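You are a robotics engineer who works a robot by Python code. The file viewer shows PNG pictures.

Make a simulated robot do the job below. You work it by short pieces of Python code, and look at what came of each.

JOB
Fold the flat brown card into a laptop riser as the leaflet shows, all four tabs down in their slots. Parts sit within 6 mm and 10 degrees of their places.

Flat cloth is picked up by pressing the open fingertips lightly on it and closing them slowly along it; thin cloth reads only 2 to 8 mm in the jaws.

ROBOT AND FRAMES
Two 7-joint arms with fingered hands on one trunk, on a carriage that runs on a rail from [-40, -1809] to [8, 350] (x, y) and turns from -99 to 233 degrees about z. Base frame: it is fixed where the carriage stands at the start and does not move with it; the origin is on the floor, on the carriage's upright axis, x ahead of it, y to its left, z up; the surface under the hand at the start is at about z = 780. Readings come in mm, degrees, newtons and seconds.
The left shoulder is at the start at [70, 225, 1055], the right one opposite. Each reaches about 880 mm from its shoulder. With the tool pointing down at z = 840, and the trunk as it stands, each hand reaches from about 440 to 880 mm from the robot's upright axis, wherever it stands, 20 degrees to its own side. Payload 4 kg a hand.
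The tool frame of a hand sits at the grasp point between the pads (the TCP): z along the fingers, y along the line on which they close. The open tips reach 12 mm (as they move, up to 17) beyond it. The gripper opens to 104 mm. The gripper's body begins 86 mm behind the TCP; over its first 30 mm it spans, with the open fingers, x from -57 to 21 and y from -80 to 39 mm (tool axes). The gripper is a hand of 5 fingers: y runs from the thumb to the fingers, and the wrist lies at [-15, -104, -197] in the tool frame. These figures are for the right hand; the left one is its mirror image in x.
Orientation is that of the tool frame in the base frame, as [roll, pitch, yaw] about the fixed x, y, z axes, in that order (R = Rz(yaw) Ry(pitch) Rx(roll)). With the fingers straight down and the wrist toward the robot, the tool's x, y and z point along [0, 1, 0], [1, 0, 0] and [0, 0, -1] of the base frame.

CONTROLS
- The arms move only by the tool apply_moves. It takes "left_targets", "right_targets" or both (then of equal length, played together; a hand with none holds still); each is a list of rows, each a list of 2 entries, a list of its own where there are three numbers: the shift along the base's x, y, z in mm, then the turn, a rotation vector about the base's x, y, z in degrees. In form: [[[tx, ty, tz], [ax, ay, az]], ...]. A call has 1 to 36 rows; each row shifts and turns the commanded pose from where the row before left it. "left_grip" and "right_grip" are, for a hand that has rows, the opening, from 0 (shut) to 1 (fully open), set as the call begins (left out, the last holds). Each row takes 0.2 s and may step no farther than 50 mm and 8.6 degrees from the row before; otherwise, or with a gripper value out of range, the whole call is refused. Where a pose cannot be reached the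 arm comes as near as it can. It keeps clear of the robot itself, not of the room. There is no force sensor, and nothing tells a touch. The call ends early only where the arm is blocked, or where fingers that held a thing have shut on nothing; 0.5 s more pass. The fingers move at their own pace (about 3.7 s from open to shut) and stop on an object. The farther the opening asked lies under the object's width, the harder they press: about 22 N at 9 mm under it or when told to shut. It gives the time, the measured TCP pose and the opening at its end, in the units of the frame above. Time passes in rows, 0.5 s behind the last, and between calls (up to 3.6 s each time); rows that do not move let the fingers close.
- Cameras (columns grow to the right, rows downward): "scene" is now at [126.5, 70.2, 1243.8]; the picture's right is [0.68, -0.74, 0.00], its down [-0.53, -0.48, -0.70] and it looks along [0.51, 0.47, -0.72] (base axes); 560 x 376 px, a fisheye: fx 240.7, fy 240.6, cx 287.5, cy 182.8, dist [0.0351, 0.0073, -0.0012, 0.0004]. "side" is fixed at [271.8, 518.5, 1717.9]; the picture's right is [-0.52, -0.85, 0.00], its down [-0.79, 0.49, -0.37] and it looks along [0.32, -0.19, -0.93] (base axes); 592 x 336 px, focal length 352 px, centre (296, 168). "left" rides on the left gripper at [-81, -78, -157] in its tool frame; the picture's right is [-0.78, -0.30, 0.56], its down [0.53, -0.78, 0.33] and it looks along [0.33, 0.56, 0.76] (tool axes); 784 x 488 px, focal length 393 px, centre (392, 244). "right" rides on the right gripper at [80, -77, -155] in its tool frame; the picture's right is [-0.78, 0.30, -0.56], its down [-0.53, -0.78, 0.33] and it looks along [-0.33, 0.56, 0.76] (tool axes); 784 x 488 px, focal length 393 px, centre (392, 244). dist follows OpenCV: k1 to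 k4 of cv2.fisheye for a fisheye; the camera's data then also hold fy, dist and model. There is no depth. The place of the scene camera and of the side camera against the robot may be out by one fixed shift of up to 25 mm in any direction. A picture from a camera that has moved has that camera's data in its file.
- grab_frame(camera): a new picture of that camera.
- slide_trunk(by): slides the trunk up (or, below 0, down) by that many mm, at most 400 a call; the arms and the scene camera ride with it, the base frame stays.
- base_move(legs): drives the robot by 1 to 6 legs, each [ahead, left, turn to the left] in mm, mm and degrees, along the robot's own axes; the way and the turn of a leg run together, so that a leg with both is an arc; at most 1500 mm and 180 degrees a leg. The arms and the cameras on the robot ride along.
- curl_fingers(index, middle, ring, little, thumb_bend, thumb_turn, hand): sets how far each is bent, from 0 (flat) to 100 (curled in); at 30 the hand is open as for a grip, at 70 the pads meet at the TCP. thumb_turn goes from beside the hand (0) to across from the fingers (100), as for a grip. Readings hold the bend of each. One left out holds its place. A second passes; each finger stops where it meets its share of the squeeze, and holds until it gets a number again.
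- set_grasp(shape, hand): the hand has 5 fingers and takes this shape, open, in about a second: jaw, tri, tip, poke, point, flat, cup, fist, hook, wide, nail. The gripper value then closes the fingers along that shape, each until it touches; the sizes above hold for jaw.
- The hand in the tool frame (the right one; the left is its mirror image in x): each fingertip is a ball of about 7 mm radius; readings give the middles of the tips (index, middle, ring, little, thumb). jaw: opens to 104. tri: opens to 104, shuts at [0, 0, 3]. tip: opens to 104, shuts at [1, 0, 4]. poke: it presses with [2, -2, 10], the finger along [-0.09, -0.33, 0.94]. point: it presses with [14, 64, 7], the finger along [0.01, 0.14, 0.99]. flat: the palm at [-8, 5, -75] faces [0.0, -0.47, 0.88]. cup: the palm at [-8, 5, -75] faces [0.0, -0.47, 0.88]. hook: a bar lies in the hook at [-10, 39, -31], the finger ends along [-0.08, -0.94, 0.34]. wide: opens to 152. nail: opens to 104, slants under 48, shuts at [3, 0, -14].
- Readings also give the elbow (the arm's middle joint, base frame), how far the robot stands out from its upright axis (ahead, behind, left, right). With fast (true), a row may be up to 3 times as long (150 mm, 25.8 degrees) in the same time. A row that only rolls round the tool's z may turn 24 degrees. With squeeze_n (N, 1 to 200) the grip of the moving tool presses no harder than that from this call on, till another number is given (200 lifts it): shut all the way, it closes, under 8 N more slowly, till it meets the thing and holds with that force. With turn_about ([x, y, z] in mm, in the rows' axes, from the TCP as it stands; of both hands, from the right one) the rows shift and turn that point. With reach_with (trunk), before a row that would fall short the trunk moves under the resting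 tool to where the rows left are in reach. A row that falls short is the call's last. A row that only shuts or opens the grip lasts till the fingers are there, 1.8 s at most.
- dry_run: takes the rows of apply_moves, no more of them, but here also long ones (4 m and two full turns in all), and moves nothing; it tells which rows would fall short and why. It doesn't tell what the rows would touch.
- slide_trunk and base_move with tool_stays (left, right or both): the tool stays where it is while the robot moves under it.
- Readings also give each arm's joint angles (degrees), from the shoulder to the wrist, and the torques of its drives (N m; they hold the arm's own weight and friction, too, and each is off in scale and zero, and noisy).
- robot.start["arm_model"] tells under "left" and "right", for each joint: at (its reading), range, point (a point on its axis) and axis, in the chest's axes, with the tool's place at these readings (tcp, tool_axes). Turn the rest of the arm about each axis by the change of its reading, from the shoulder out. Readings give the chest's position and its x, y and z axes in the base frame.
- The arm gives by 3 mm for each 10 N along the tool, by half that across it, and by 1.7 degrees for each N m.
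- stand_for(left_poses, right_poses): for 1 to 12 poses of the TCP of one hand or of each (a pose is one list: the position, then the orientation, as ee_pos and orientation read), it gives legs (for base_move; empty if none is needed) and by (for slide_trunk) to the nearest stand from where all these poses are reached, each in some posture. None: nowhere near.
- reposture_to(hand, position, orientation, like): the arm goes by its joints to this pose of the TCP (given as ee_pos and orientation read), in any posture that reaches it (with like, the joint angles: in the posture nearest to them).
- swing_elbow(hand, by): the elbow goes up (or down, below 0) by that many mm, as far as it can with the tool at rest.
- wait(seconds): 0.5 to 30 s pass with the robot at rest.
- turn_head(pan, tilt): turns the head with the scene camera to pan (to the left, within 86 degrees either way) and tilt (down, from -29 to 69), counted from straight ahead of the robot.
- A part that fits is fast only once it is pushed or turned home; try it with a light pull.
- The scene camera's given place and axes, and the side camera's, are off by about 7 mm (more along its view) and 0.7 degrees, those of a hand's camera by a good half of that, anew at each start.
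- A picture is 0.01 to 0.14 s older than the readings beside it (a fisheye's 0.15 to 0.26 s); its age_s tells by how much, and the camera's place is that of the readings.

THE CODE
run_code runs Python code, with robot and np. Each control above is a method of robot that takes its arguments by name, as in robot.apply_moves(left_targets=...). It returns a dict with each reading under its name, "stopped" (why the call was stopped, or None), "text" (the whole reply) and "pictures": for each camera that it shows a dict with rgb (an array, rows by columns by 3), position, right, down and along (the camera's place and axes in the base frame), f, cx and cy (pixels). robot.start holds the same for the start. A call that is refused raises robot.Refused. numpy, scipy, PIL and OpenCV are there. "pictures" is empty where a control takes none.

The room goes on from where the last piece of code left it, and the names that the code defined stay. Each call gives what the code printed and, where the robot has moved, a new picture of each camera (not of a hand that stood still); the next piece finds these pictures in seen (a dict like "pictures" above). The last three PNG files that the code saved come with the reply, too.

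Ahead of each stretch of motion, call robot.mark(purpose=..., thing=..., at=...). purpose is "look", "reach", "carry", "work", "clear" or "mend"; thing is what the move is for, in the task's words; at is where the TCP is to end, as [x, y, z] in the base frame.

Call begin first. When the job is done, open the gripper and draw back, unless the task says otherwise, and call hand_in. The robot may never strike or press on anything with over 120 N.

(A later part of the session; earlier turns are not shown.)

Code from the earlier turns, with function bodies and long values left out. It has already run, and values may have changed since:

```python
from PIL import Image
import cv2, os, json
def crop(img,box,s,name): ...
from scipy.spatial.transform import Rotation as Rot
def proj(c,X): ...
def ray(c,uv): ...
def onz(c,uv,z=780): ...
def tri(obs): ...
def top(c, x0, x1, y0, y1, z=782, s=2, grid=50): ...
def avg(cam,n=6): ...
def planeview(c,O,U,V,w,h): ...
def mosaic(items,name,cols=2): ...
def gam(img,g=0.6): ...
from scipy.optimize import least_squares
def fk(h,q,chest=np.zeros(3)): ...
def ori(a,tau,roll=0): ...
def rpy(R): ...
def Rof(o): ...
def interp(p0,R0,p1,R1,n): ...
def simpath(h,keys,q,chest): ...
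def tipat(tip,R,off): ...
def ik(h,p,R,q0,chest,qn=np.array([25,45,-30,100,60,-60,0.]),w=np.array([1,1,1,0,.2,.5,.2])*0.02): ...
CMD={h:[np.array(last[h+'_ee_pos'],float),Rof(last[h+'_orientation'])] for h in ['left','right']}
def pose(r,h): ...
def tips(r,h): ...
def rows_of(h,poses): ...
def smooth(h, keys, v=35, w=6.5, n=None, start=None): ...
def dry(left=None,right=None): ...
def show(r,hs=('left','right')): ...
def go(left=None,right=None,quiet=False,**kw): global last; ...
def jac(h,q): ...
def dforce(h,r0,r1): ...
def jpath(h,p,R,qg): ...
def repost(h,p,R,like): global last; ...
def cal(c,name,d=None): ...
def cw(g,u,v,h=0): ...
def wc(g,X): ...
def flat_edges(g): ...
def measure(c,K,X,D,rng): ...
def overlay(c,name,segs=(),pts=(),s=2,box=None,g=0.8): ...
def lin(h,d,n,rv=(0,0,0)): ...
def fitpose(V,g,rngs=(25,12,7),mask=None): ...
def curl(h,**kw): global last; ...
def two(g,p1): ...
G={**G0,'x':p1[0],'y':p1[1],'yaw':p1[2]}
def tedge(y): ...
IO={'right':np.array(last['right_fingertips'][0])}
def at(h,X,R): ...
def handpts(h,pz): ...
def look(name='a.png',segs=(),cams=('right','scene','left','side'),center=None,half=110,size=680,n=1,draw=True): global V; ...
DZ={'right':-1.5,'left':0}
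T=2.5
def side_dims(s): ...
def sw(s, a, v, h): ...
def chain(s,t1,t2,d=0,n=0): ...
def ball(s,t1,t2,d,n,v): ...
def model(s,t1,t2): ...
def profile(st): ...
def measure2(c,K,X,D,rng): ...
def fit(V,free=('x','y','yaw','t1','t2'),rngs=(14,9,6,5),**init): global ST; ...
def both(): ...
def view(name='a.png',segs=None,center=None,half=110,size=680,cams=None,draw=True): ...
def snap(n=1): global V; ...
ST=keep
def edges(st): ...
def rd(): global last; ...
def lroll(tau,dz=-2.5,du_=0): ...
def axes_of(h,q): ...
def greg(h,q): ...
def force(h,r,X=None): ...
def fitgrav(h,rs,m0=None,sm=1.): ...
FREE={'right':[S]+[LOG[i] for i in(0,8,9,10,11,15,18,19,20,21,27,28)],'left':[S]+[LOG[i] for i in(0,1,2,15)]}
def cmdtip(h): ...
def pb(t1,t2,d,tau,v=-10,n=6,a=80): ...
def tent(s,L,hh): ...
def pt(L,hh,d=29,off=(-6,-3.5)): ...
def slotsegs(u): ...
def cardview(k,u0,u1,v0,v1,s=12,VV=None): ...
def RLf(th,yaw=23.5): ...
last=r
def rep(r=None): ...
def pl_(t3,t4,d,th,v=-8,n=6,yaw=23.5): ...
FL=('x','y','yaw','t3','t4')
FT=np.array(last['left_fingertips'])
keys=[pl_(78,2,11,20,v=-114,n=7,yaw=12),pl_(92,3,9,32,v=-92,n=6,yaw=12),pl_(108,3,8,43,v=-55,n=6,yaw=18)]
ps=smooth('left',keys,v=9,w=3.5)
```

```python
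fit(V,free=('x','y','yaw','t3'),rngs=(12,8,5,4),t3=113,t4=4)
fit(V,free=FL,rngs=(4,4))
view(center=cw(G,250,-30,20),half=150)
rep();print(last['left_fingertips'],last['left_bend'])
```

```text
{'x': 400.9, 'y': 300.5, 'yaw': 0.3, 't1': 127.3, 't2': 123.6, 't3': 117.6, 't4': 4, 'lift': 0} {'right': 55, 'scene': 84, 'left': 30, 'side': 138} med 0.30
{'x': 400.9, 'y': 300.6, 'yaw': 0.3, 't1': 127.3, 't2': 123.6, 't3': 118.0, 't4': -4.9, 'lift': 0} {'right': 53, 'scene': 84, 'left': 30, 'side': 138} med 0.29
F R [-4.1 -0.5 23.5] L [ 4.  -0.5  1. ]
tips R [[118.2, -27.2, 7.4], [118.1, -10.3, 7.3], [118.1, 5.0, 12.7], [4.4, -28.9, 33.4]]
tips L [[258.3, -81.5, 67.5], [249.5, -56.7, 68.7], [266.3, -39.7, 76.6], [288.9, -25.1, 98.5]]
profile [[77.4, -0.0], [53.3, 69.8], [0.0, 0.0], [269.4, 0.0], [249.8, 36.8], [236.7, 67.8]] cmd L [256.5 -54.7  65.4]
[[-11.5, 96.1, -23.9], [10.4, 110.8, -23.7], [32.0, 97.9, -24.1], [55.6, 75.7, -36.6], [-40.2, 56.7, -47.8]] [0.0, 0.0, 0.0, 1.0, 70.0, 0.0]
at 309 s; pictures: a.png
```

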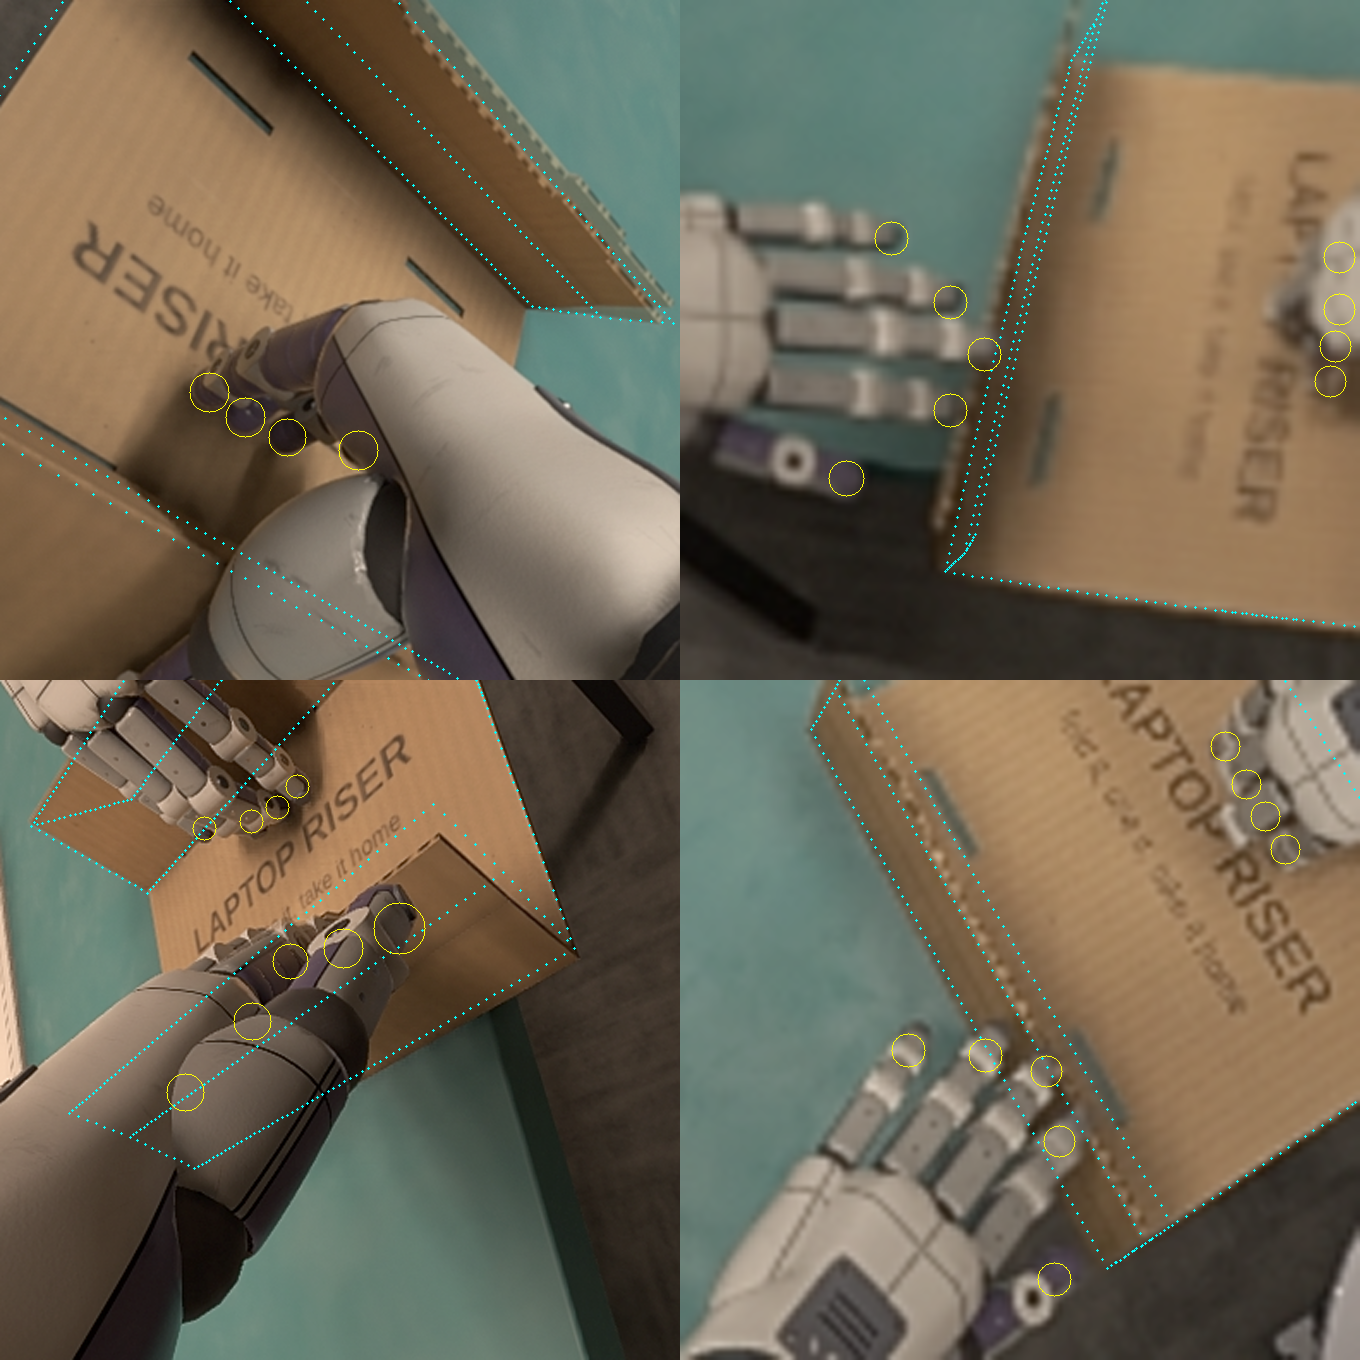

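```python
snap(2)
def sideview(k='left',u0=185,u1=300,h0=-10,h1=90,s=7,v=-130,VV=None):
    c=cal((VV or V)[k],k);U,H=np.meshgrid(np.arange(u1,u0,-1/s),np.arange(h1,h0,-1/s))
    uv=np.nan_to_num(proj(c,cw(G,U,v,H)),nan=-10).astype(np.float32);im=gam(cv2.remap(c['rgb'],uv[...,0]-.5,uv[...,1]-.5,cv2.INTER_CUBIC),.7)
    for u in range(int(u0),int(u1)):
        if u%10==0:
            cv2.putText(im,str(u),(int((u1-u)*s)-12,14),0,.4,(255,255,0),1)
            for h in range(int(h0),int(h1)):
                if h%10==0: cv2.circle(im,(int((u1-u)*s),int((h1-h)*s)),1,(255,255,255),-1)
    for h in range(int(h0),int(h1)):
        if h%10==0: cv2.putText(im,str(h),(2,int((h1-h)*s)+4),0,.4,(255,255,0),1)
    for q in profile(ST)[3:]: cv2.circle(im,(int((u1-q[0])*s),int((h1-q[1])*s)),4,(0,255,255),1)
    for t in wc(G,tips(last,'left'))[:2]: cv2.circle(im,(int((u1-t[0])*s),int((h1-t[2]+DZ['left'])*s)),7*s,(255,255,0),1)
    return im
ST.update(t3=108,t4=3)
view(center=cw(G,250,-30,20),half=150)
Image.fromarray(sideview()).save('b.png')
```

```text
at 315 s; pictures: a.png, b.png
```

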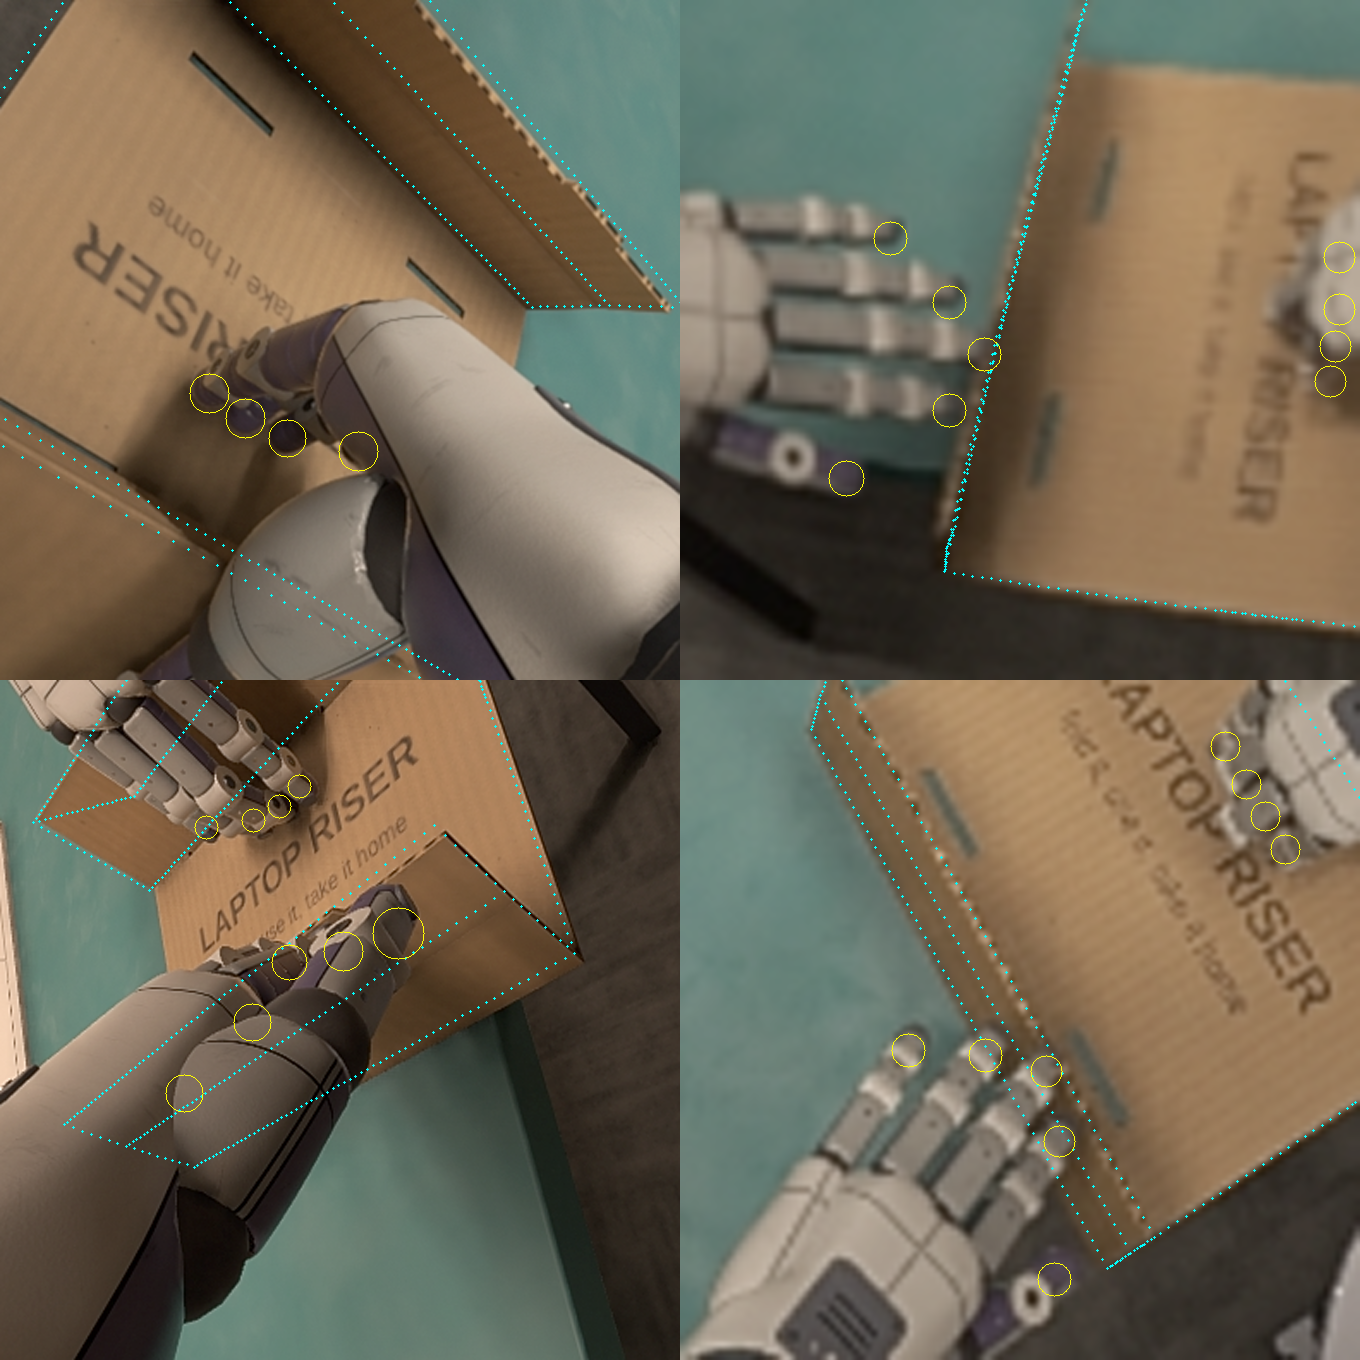

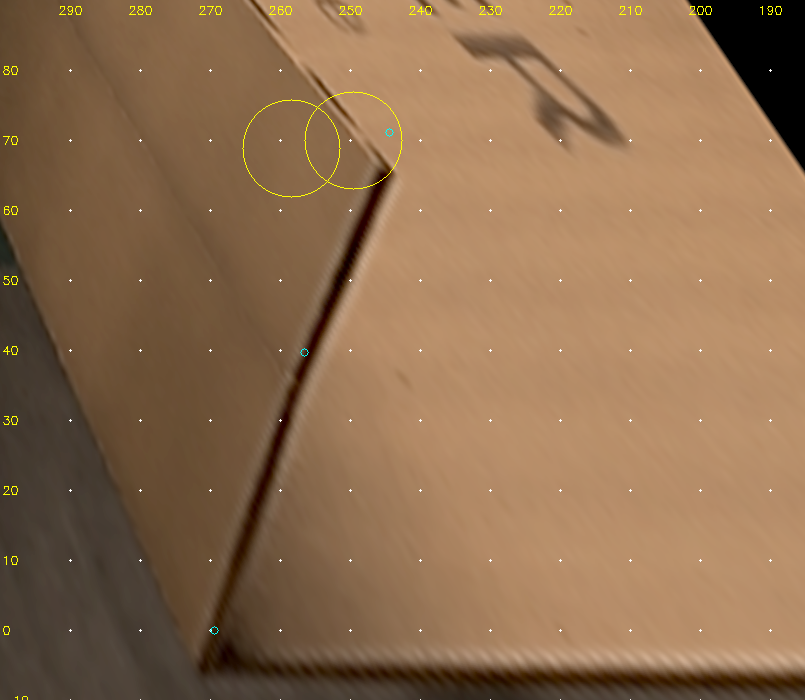

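```python
G.update(x=400.9,y=300.8,yaw=0.3);ST.update(x=400.9,y=300.8,yaw=0.3)
keys=[pl_(122,5,8,49,v=-36,n=6,yaw=21),pl_(138,5,8,55,v=-16,n=6,yaw=23.5),pl_(153,7,8,61,v=-8,n=6,yaw=23.5)]
ps=smooth('left',keys,v=8,w=3)
t=dry(left=ps)
if t.startswith('every'):
    robot.mark(purpose='work',thing='low wall of the brown card: fold it over the base (step 4)',at=list(map(float,ps[-1][0])))
    go(left=ps)
    snap(1);snap(2)
    ST.update(t3=153,t4=7)
    view(center=cw(G,220,-20,20),half=150)
    Image.fromarray(sideview(u0=170,u1=285)).save('b.png')
    rep();print(last['left_fingertips'])
```

```text
every row is in reach
left fingertips at the last pose, as now bent (base frame): [[367.0, 517.0, 816.0], [392.0, 512.0, 816.0], [407.0, 520.0, 831.0], [418.0, 536.0, 860.0], [322.0, 526.0, 844.0]]
left tcp [345.2 602.6 849.8] err [-2.7 -3.2  1.7] rot err [-1.2 -0.5 -1. ] bend [0.0, 2.0, 0.0, 1.0, 70.0, 0.0] q [-11.2, 36.1, -14.4, 138.8, 23.0, -93.0, -43.6]
F R [-0.3  0.9 20.5] L [-1.  -3.4  5.6]
tips R [[118.3, -27.2, 7.1], [118.2, -10.3, 7.0], [118.1, 5.0, 12.5], [4.5, -29.0, 33.1]]
tips L [[209.6, -36.9, 36.7], [209.9, -12.7, 36.2], [214.7, 3.8, 52.3], [230.5, 15.3, 81.1]]
profile [[77.4, -0.0], [53.3, 69.8], [0.0, 0.0], [269.4, 0.0], [232.3, 18.9], [200.6, 30.4]] cmd L [211.   -8.   34.4]
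[[-11.8, 95.3, -22.5], [10.2, 103.6, -17.0], [32.0, 97.9, -24.1], [55.6, 75.7, -36.6], [-40.2, 56.7, -47.8]]
at 325 s; pictures: scene, left, side, a.png, b.png
```

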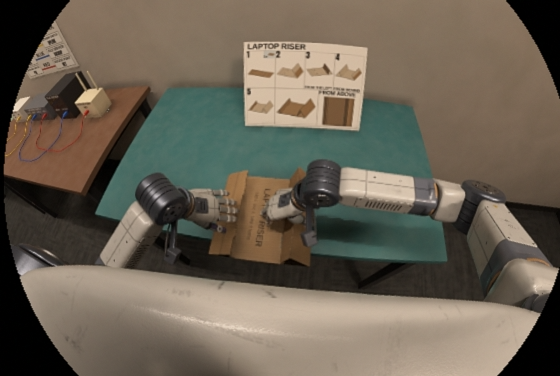

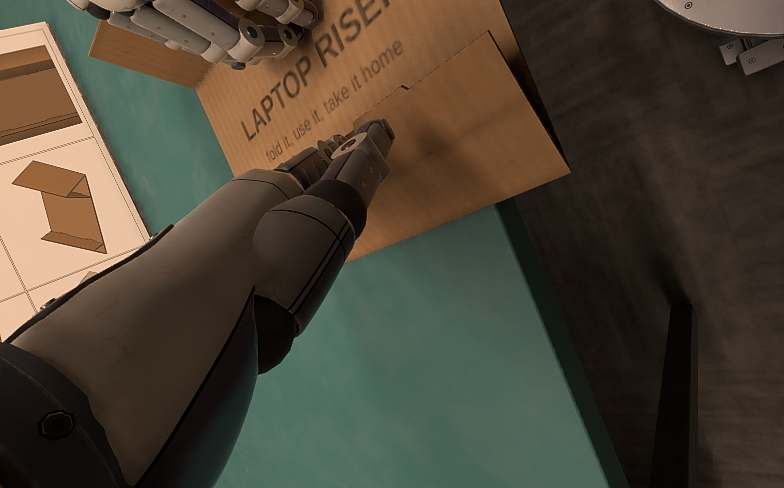

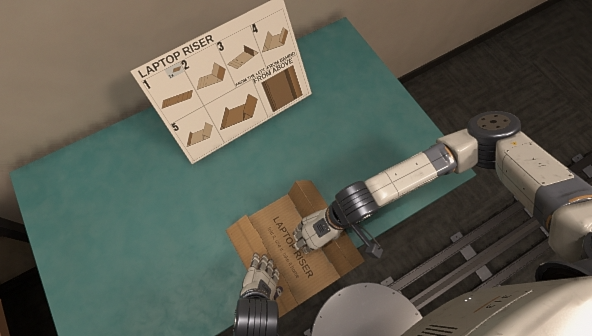

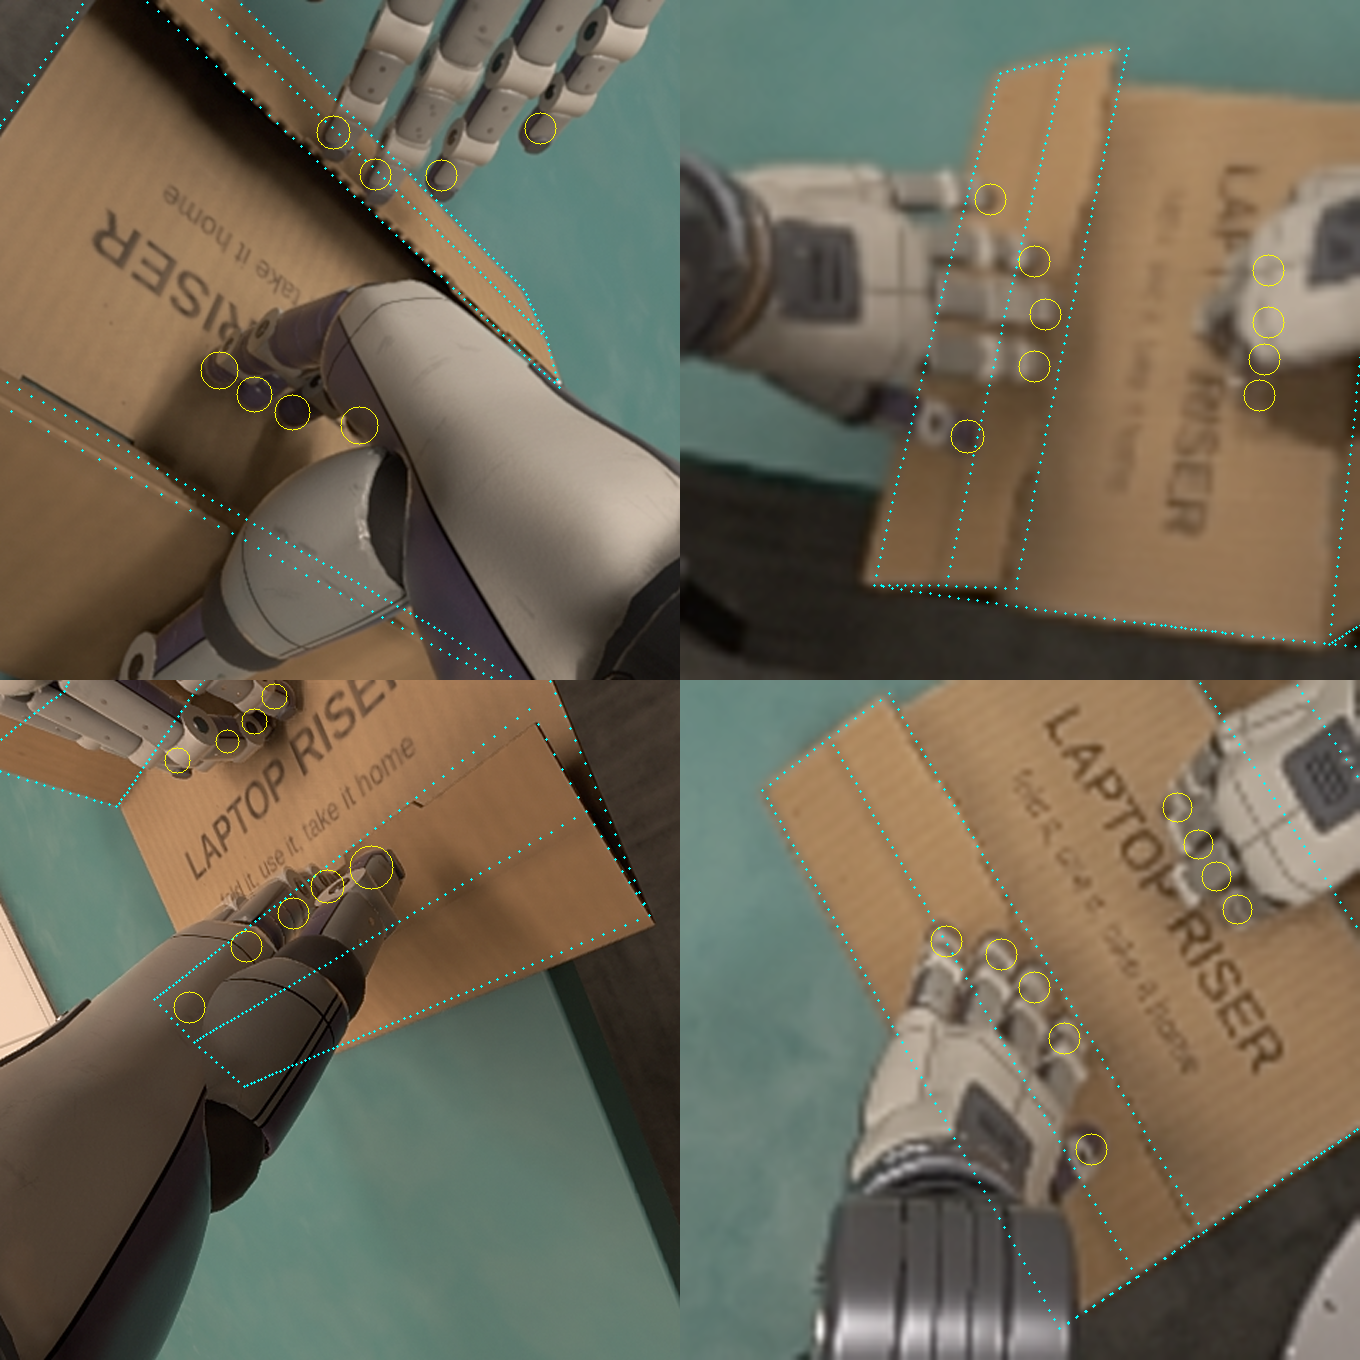

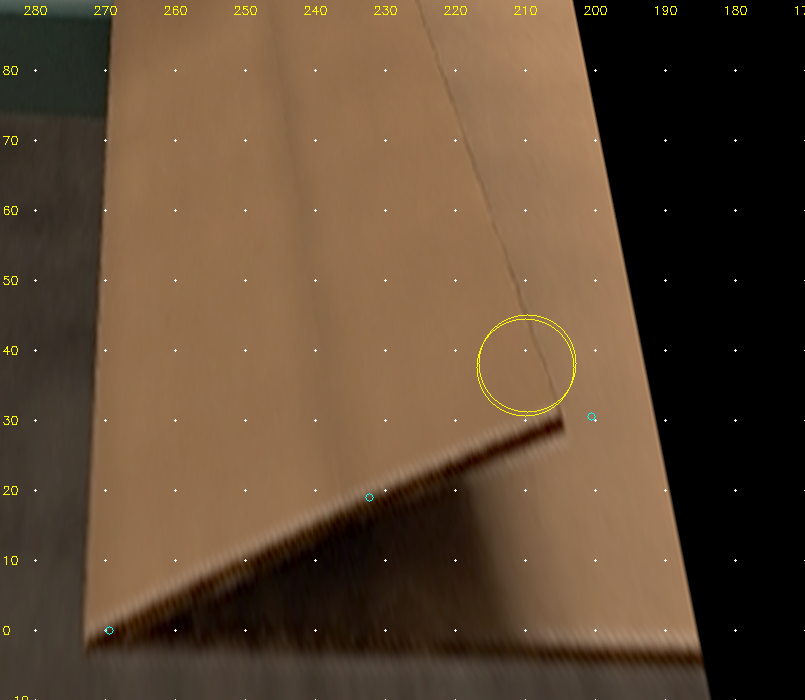

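```python
print([(j['range']) for j in robot.start['arm_model']['left']['joints']] if 'joints' in robot.start['arm_model']['left'] else robot.start['arm_model']['left'])
def closeR(name='a.png',center=None,half=75,size=1000):
    c=cal(V['right'],'right');X=np.array(center);uv=proj(c,X);hp=int(half*c['f']/np.linalg.norm(X-c['position']));H,W=c['rgb'].shape[:2]
    x0=int(np.clip(uv[0]-hp,0,W-2*hp));y0=int(np.clip(uv[1]-hp,0,H-2*hp))
    im=overlay({**V['right'],'rgb':gam(V['right']['rgb'],.7)},'right',segs=both(),pts=list(tips(last,'left')),s=size/(2*hp),box=(x0,y0,x0+2*hp,y0+2*hp));Image.fromarray(im).save(name)
snap(4)
closeR(center=cw(G,205,-40,20))
keys=[pl_(155,25,8,68,n=6),pl_(155,50,8,76,n=5)]
ps=smooth('left',keys,v=4,w=2.5)
print(len(ps),[wc(G,p+R@IO['left']).round(1).tolist() for p,R in keys])
dry(left=ps+smooth('left',[at('left',cw(G,228,-8,8),RLf(82))],start=ps[-1]))
```

```text
{'at': [-2.9, 75.1, 53.66, 113.36, 84.35, -106.11, 11.59], 'range': [[-66.0, 170.0], [-23.0, 147.0], [-147.0, 147.0], [2.0, 144.0], [-164.0, 164.0], [-115.0, 115.0], [-172.0, 172.0]], 'point': [[70.0, 155.0, 0.0], [70.0, 225.0, 0.0], [68.7, 323.6, -26.2], [78.2, 557.7, -72.3], [142.8, 557.3, 9.6], [270.0, 515.3, 181.0], [303.1, 515.3, 137.1]], 'axis': [[0.0, -1.0, 0.0], [0.9987, 0.0, -0.0506], [0.013, -0.9664, 0.2567], [0.7755, -0.1523, -0.6127], [-0.5846, 0.193, -0.788], [-0.1608, -0.9796, -0.1207], [-0.6018, 0.0004, 0.7986]], 'slides': [False, False, False, False, False, False, False], 'tcp': [374.5, 500.3, -16.2], 'tool_axes': [[0.0003, 1.0, -0.0003], [1.0, -0.0003, 0.0], [0.0, -0.0003, -1.0]]}
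8 [[205.9, -8.0, 24.8], [205.1, -8.0, 12.2]]
every row is in reach
left fingertips at the last pose, as now bent (base frame): [[366.0, 531.0, 790.0], [391.0, 531.0, 790.0], [407.0, 531.0, 807.0], [418.0, 536.0, 839.0], [322.0, 532.0, 821.0]]
at 335 s; pictures: scene, side, a.png
```

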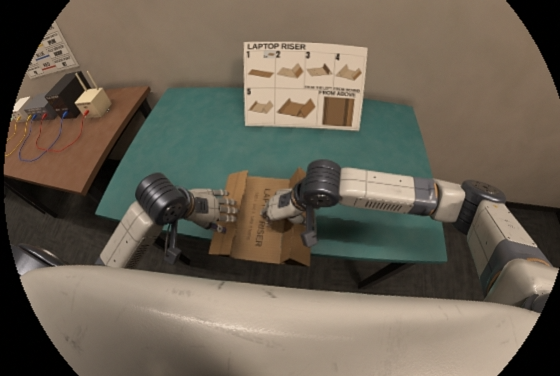

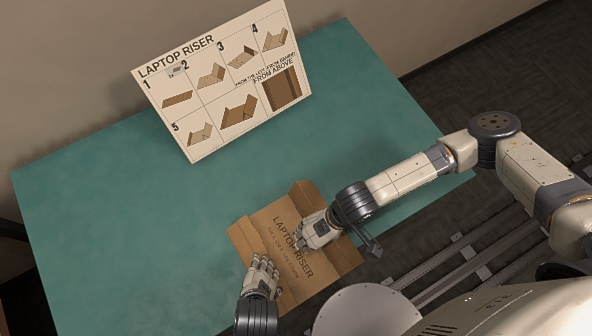

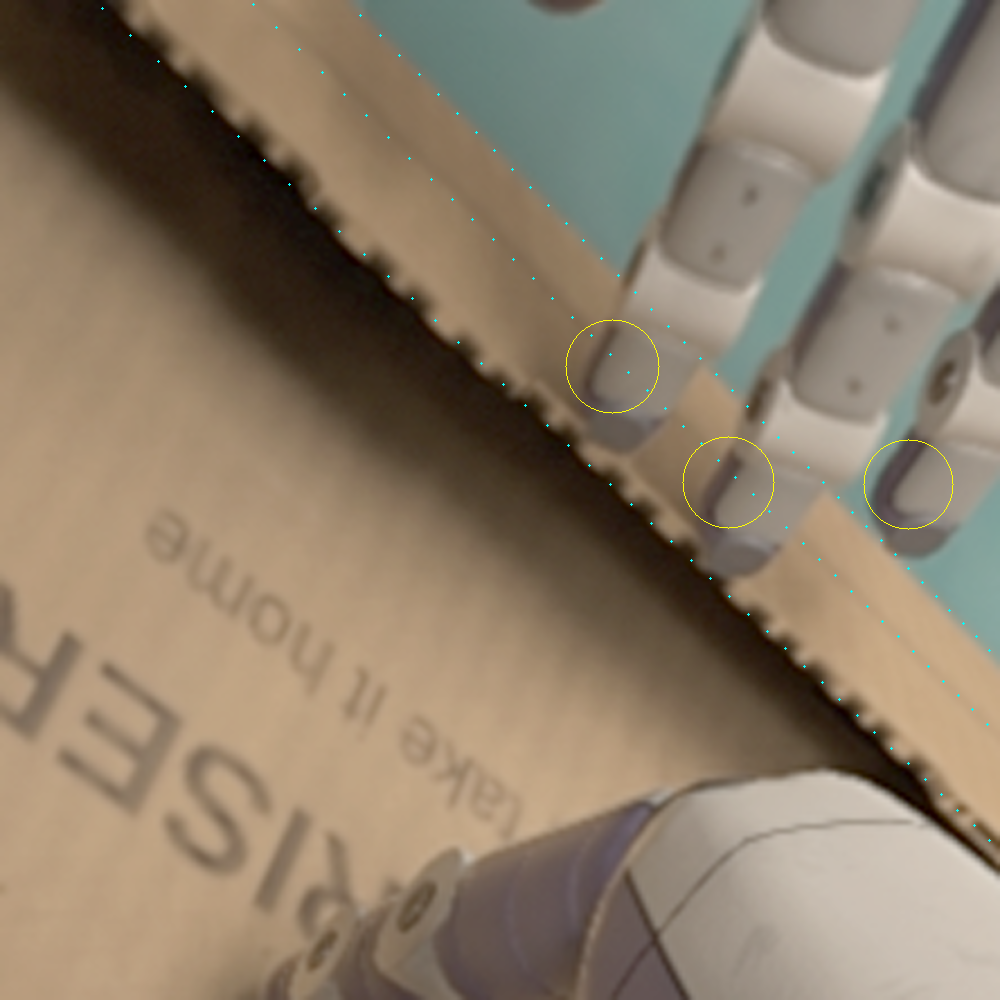

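```python
rd();show(last,['left','right']);rep();print(last['left_fingertips'])
print(wc(G,cal(V['right'],'right')['position']))
closeR(center=cw(G,205,-40,20))
```

```text
left tcp [347.2 604.7 849.1] err [-0.7 -1.1  1. ] rot err [-0.7 -0.5 -0.2] bend [0.0, 0.0, 0.0, 1.0, 70.0, 0.0] q [-11.0, 35.8, -14.6, 138.5, 22.1, -93.4, -43.1]
right tcp [374.8 362.6 805.9] err [ 2.7  3.9 10.2] rot err [ 3.  -0.9  0.2] bend [30.0, 30.0, 30.0, 30.0, 15.0, 98.0] q [53.8, 25.9, -89.5, 110.4, 51.3, -62.2, -2.2]
F R [-1.2 -0.2 21.6] L [-0.5 -0.1  2.9]
tips R [[118.3, -27.5, 7.4], [118.2, -10.7, 7.2], [118.2, 4.6, 12.6], [4.5, -29.1, 33.1]]
tips L [[210.0, -34.0, 37.3], [209.1, -8.7, 36.4], [217.7, 7.0, 50.8], [233.4, 18.3, 79.7]]
profile [[77.4, -0.0], [53.3, 69.8], [0.0, 0.0], [269.4, 0.0], [232.3, 18.9], [200.6, 30.4]] cmd L [211.   -8.   34.4]
[[-11.8, 96.1, -25.4], [10.8, 106.1, -20.2], [32.0, 97.9, -24.1], [55.6, 75.7, -36.6], [-40.2, 56.7, -47.8]]
[  22.6 -121.   194.8]
at 338 s; pictures: scene, left, side, a.png
```

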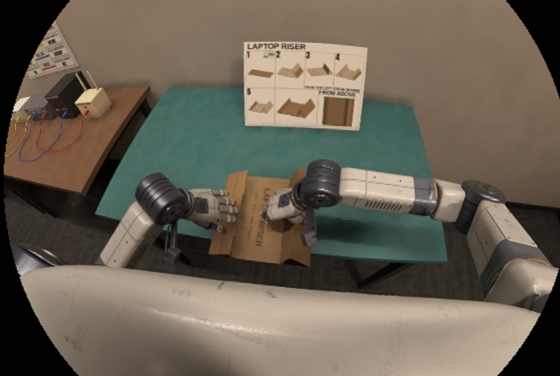

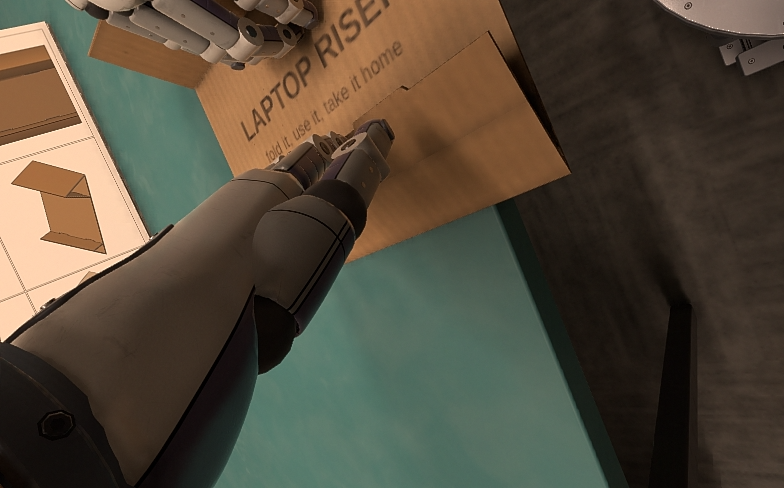

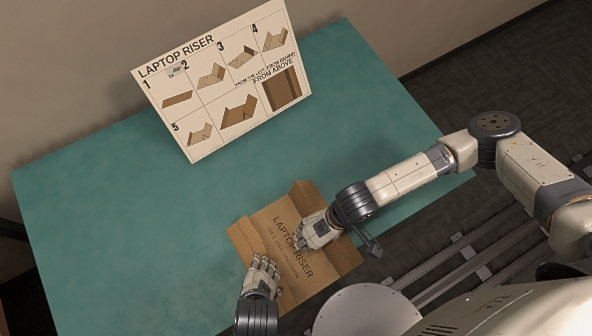

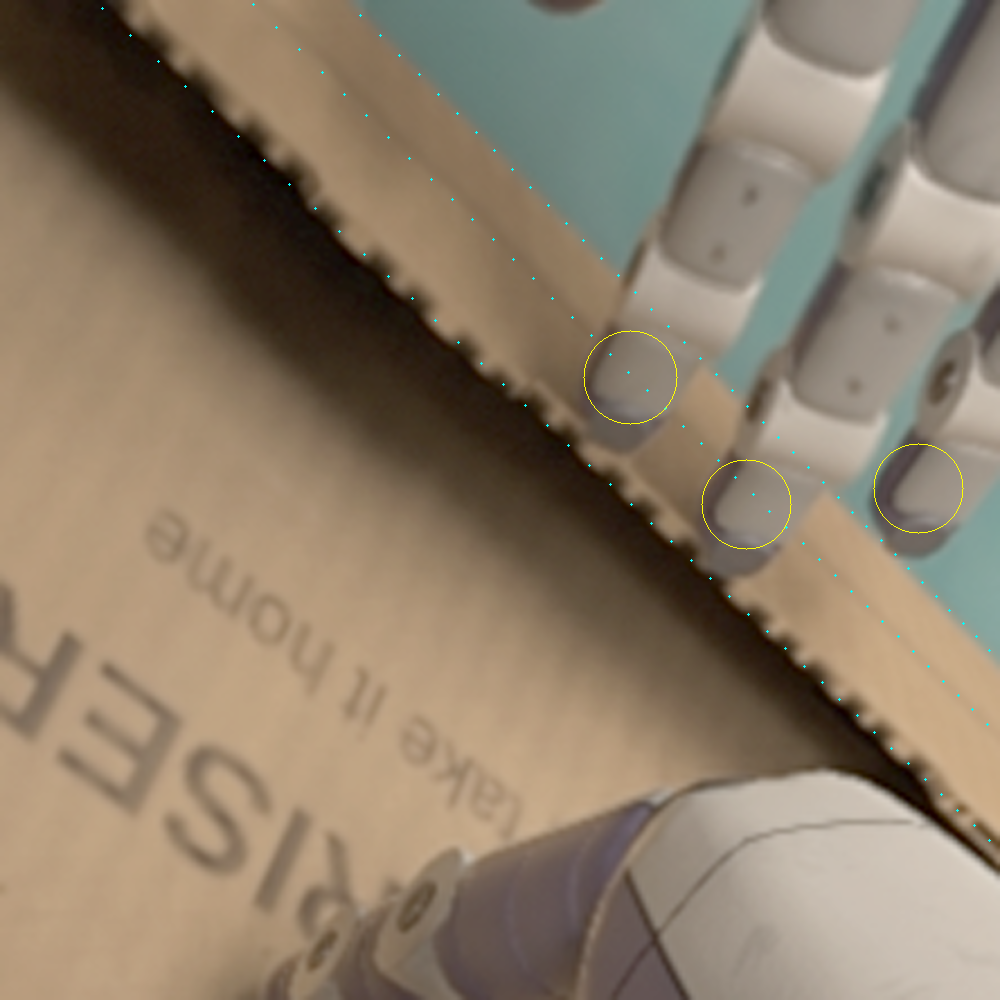

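```python
def pu(u,h,th,v=-8,yaw=23.5): return at('left',cw(G,u,v,h),RLf(th,yaw))
keys=[pu(211,23,70),pu(211,10,77)]
ps=smooth('left',keys,v=3.5,w=2.2)
pr=lin('right',[0,0,-2.5],len(ps))
robot.mark(purpose='work',thing='low flap of the brown card: fold it down to the base (step 5)',at=list(map(float,ps[-1][0])))
go(left=ps,right=pr)
rep();print(last['left_fingertips'])
snap(1);snap(2)
ST.update(t3=155,t4=52)
closeR(center=cw(G,205,-40,10))
Image.fromarray(sideview(u0=170,u1=285,h1=60)).save('b.png')
```

```text
left tcp [345.5 590.  853.2] err [-2.4 -3.7  4.7] rot err [-2.1 -1.1 -0.3] bend [0.0, 0.0, 0.0, 1.0, 70.0, 0.0] q [-2.4, 31.4, -31.9, 136.8, 2.3, -106.1, -41.6]
right tcp [374.3 365.6 806.6] err [ 2.2  6.9 13.4] rot err [ 3.2 -1.2  0.1] bend [30.0, 31.0, 30.0, 30.0, 15.0, 98.0] q [53.5, 25.9, -89.4, 110.3, 50.9, -61.8, -2.1]
F R [-1.6  1.  23.6] L [-1.  -1.1 12.6]
tips R [[121.4, -27.7, 8.3], [121.3, -10.9, 8.2], [121.2, 4.4, 13.7], [7.4, -29.8, 33.5]]
tips L [[205.3, -34.9, 18.0], [204.8, -8.9, 16.9], [209.6, 5.7, 34.3], [217.5, 16.6, 66.3]]
profile [[77.4, -0.0], [53.3, 69.8], [0.0, 0.0], [269.4, 0.0], [232.3, 18.9], [200.6, 30.4]] cmd L [211.  -8.  10.]
[[-11.9, 96.8, -25.1], [11.3, 107.2, -19.5], [32.0, 97.9, -24.1], [55.6, 75.7, -36.6], [-40.2, 56.7, -47.8]]
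at 347 s; pictures: scene, left, side, a.png, b.png
```

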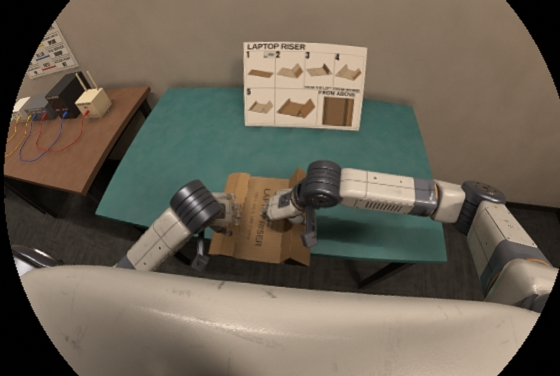

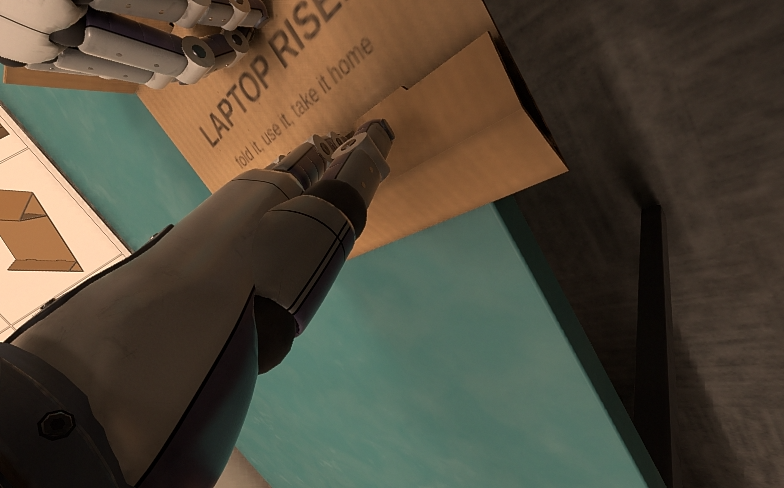

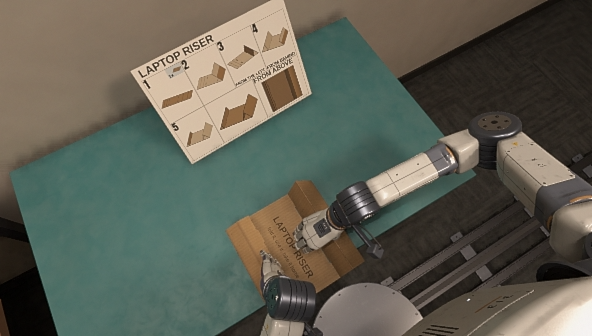

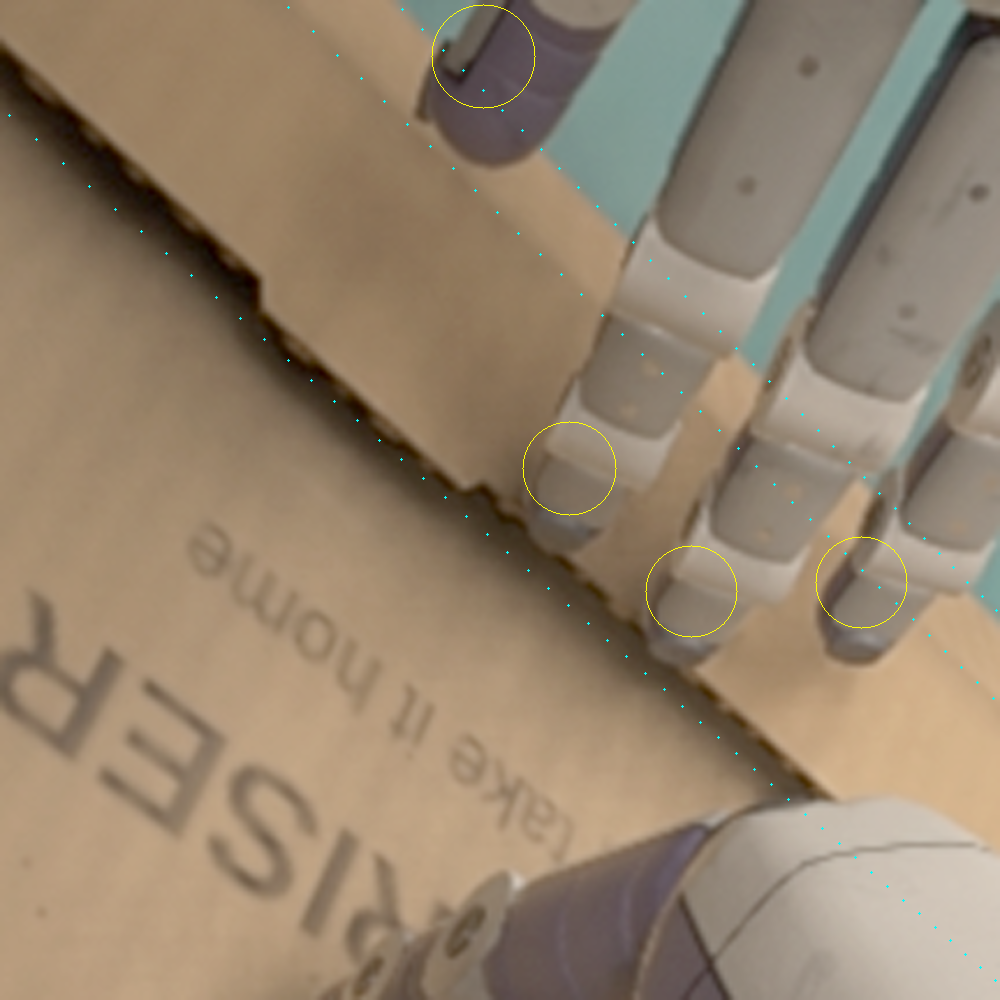

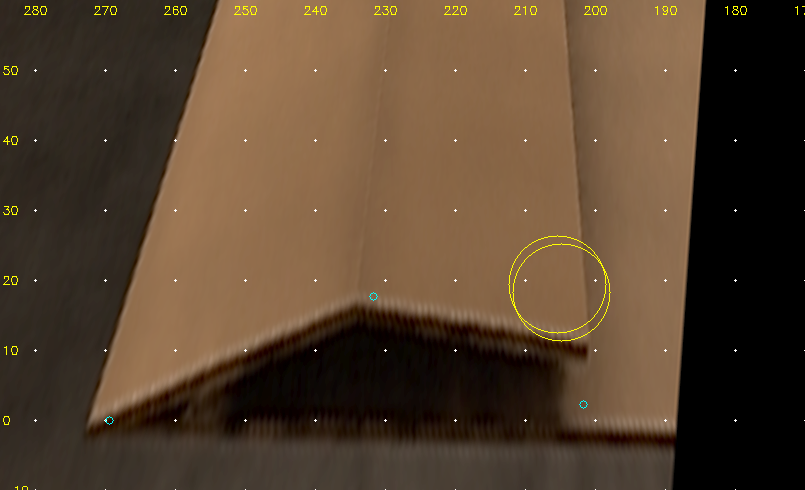

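```python
def jac(h,r,X=None):
    q=r[h+'_joint angles'];p,R,pts=fk(h,q);A=axes_of(h,q);Xw=p+R@np.array(X if X is not None else [0,0,0.])
    return np.cross(A,(Xw-pts)/1000),A
def errs(h,r):
    p,R=pose(r,h);return p-CMD[h][0],Rot.from_matrix(R@CMD[h][1].T).as_rotvec(degrees=True)
def w_(F): return cw(G,*F)-cw(G,0,0,0)
data=[('left',np.array([0,101,-22.])),('right',np.array([-3,58.6,3.5]))]
def res(x):
    c=np.exp(x[:7]);out=[]
    for i,(h,X) in enumerate(data):
        F0=w_(force(h,last,X));F=F0+x[7+3*i:10+3*i];Jx,A=jac(h,last,X);J0,_=jac(h,last);dq=c*(Jx@F);e,er=errs(h,last)
        out+= [(J0.T@dq*1000-e)/.8,(np.degrees(A.T@dq)-er)/.3,x[7+3*i:10+3*i]/1.5]
    out.append((x[:7]-np.log([.002,.002,.003,.003,.015,.015,.015]))/1.)
    return np.concatenate(out)
s=least_squares(res,np.r_[np.log([.002,.002,.003,.003,.015,.015,.015]),np.zeros(6)]);CC=np.exp(s.x[:7]);print((1/CC).round(0),s.x[7:].round(1),s.fun.round(1))
M=np.stack([w_(e) for e in np.eye(3)])
for h,X in data:
    Jx,A=jac(h,last,X);print(h,'mm/N (u,v,h)\n',np.array2string(M@(Jx.T*CC)@Jx@M.T*1000,precision=2))
def pu(u,h,th,v=-8,yaw=23.5,zr=0): return at('left',cw(G,u,v,h),Rot.from_rotvec([0,0,zr],degrees=True).as_matrix()@RLf(th,yaw))
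FT=np.array([[-11.5, 96.1, -23.9],IO['left'],[32.0, 97.9, -24.1], [55.6, 75.7, -36.6], [-40.2, 56.7, -47.8]])
for th,zr in [(82,0),(82,-5),(88,-4),(92,-3)]:
    k=pu(240,2,th,zr=zr);print(th,zr,wc(G,k[0]+FT@k[1].T).round(1).tolist());dry(left=smooth('left',[k]))
```

```text
[1979. 2735.  427.  226.   22.  317.   12.] [-1.5 -1.6 -0.8 -0.6 -0.4 -0.1] [ 2.6 -2.2  0.1  2.3  1.1  0.5 -1.  -1.1 -0.5  0.4  3.  -0.4 -3.9  0.5 -0.1 -0.4 -0.3 -0.1 -1.4 -1.7 -0.2  0.4  1.1 -1.6  1.7]
left mm/N (u,v,h)
 [[2.16 1.57 0.25]
 [1.57 2.09 0.8 ]
 [0.25 0.8  0.84]]
right mm/N (u,v,h)
 [[ 0.52 -0.4   0.48]
 [-0.4   3.22 -0.04]
 [ 0.48 -0.04  0.69]]
82 0 [[241.5, -32.6, 2.0], [240.0, -8.0, 2.0], [242.7, 7.9, 17.9], [246.6, 19.4, 50.5], [243.2, -77.3, 32.8]]
every row is in reach
left fingertips at the last pose, as now bent (base frame): [[367.0, 542.0, 785.0], [391.0, 541.0, 785.0], [407.0, 543.0, 801.0], [418.0, 548.0, 834.0], [322.0, 544.0, 815.0]]
82 -5 [[243.6, -32.4, 2.0], [240.0, -8.0, 2.0], [241.3, 8.0, 17.9], [244.2, 19.8, 50.5], [249.2, -76.7, 32.8]]
every row is in reach
left fingertips at the last pose, as now bent (base frame): [[367.0, 546.0, 786.0], [392.0, 542.0, 784.0], [407.0, 542.0, 801.0], [418.0, 546.0, 833.0], [323.0, 550.0, 815.0]]
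88 -4 [[243.2, -32.5, 2.1], [240.0, -8.0, 2.0], [239.9, 7.9, 18.1], [239.6, 19.4, 50.9], [244.8, -77.1, 33.0]]
every row is in reach
left fingertips at the last pose, as now bent (base frame): [[367.0, 545.0, 786.0], [391.0, 542.0, 784.0], [407.0, 541.0, 801.0], [418.0, 541.0, 834.0], [322.0, 546.0, 815.0]]
92 -3 [[242.7, -32.5, 2.2], [240.0, -8.0, 2.0], [239.0, 7.8, 18.2], [236.7, 19.2, 50.9], [241.4, -77.3, 32.9]]
every row is in reach
left fingertips at the last pose, as now bent (base frame): [[367.0, 545.0, 786.0], [391.0, 542.0, 784.0], [407.0, 540.0, 801.0], [418.0, 538.0, 834.0], [322.0, 542.0, 815.0]]
at 351 s; pictures: scene, left, side
```

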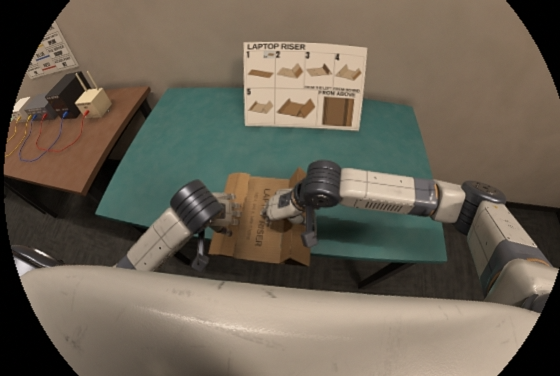

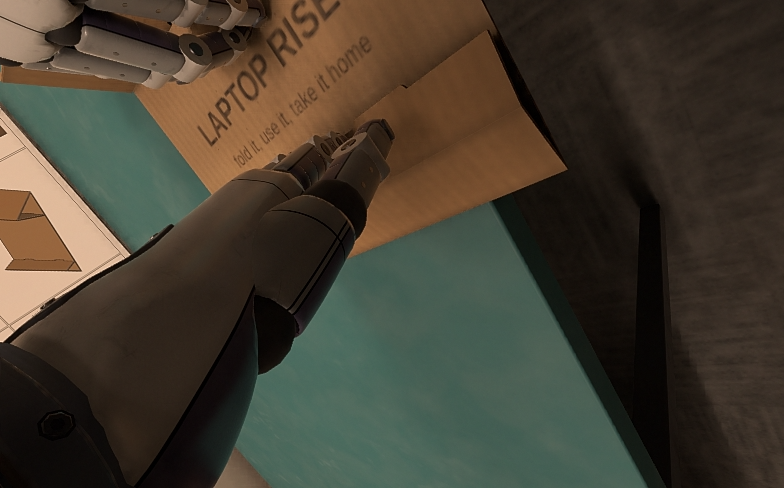

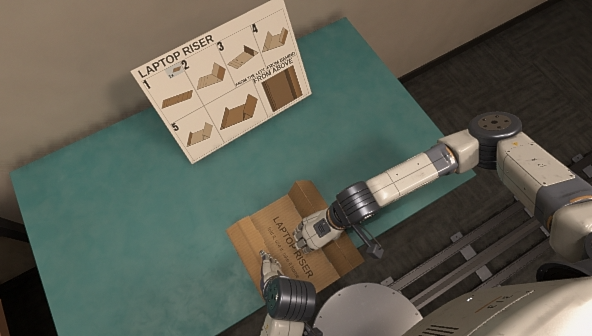

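```python
keys=[pu(210.5,4.5,80),pu(215,2.8,82.5,zr=.5),pu(223,2.5,86,zr=1.5)]
ps=smooth('left',keys,v=2.5,w=1.5)
print(len(ps))
robot.mark(purpose='work',thing='low flap of the brown card: draw its tabs toward the slots (step 5)',at=list(map(float,ps[-1][0])))
go(left=ps)
rep();print(last['left_fingertips'])
snap(1);snap(2)
ST.update(t3=142,t4=84)
closeR(center=cw(G,210,-40,10))
Image.fromarray(sideview(u0=170,u1=285,h1=60)).save('b.png')
```

```text
9
left tcp [343.5 586.6 857.2] err [-2.5 -8.3  4. ] rot err [-2.9 -1.3 -1. ] bend [0.0, 0.0, 0.0, 1.0, 70.0, 0.0] q [1.4, 29.1, -39.5, 134.4, -7.0, -112.8, -41.7]
F R [-1.9  0.8 25.2] L [-8.4 -0.5 11.3]
tips R [[119.3, -28.6, 8.6], [119.2, -11.8, 8.6], [119.0, 3.5, 14.0], [5.3, -30.9, 33.6]]
tips L [[205.5, -34.9, 10.8], [206.3, -9.7, 9.6], [213.2, 5.1, 27.5], [216.6, 15.9, 60.3]]
profile [[77.4, -0.0], [53.3, 69.8], [0.0, 0.0], [269.4, 0.0], [231.6, 17.6], [201.6, 2.3]] cmd L [223.   -8.    2.5]
[[-11.7, 99.6, -29.2], [10.7, 109.5, -23.1], [32.0, 97.9, -24.1], [55.6, 75.7, -36.6], [-40.2, 56.7, -47.8]]
at 360 s; pictures: scene, right, left, side, a.png, b.png
```

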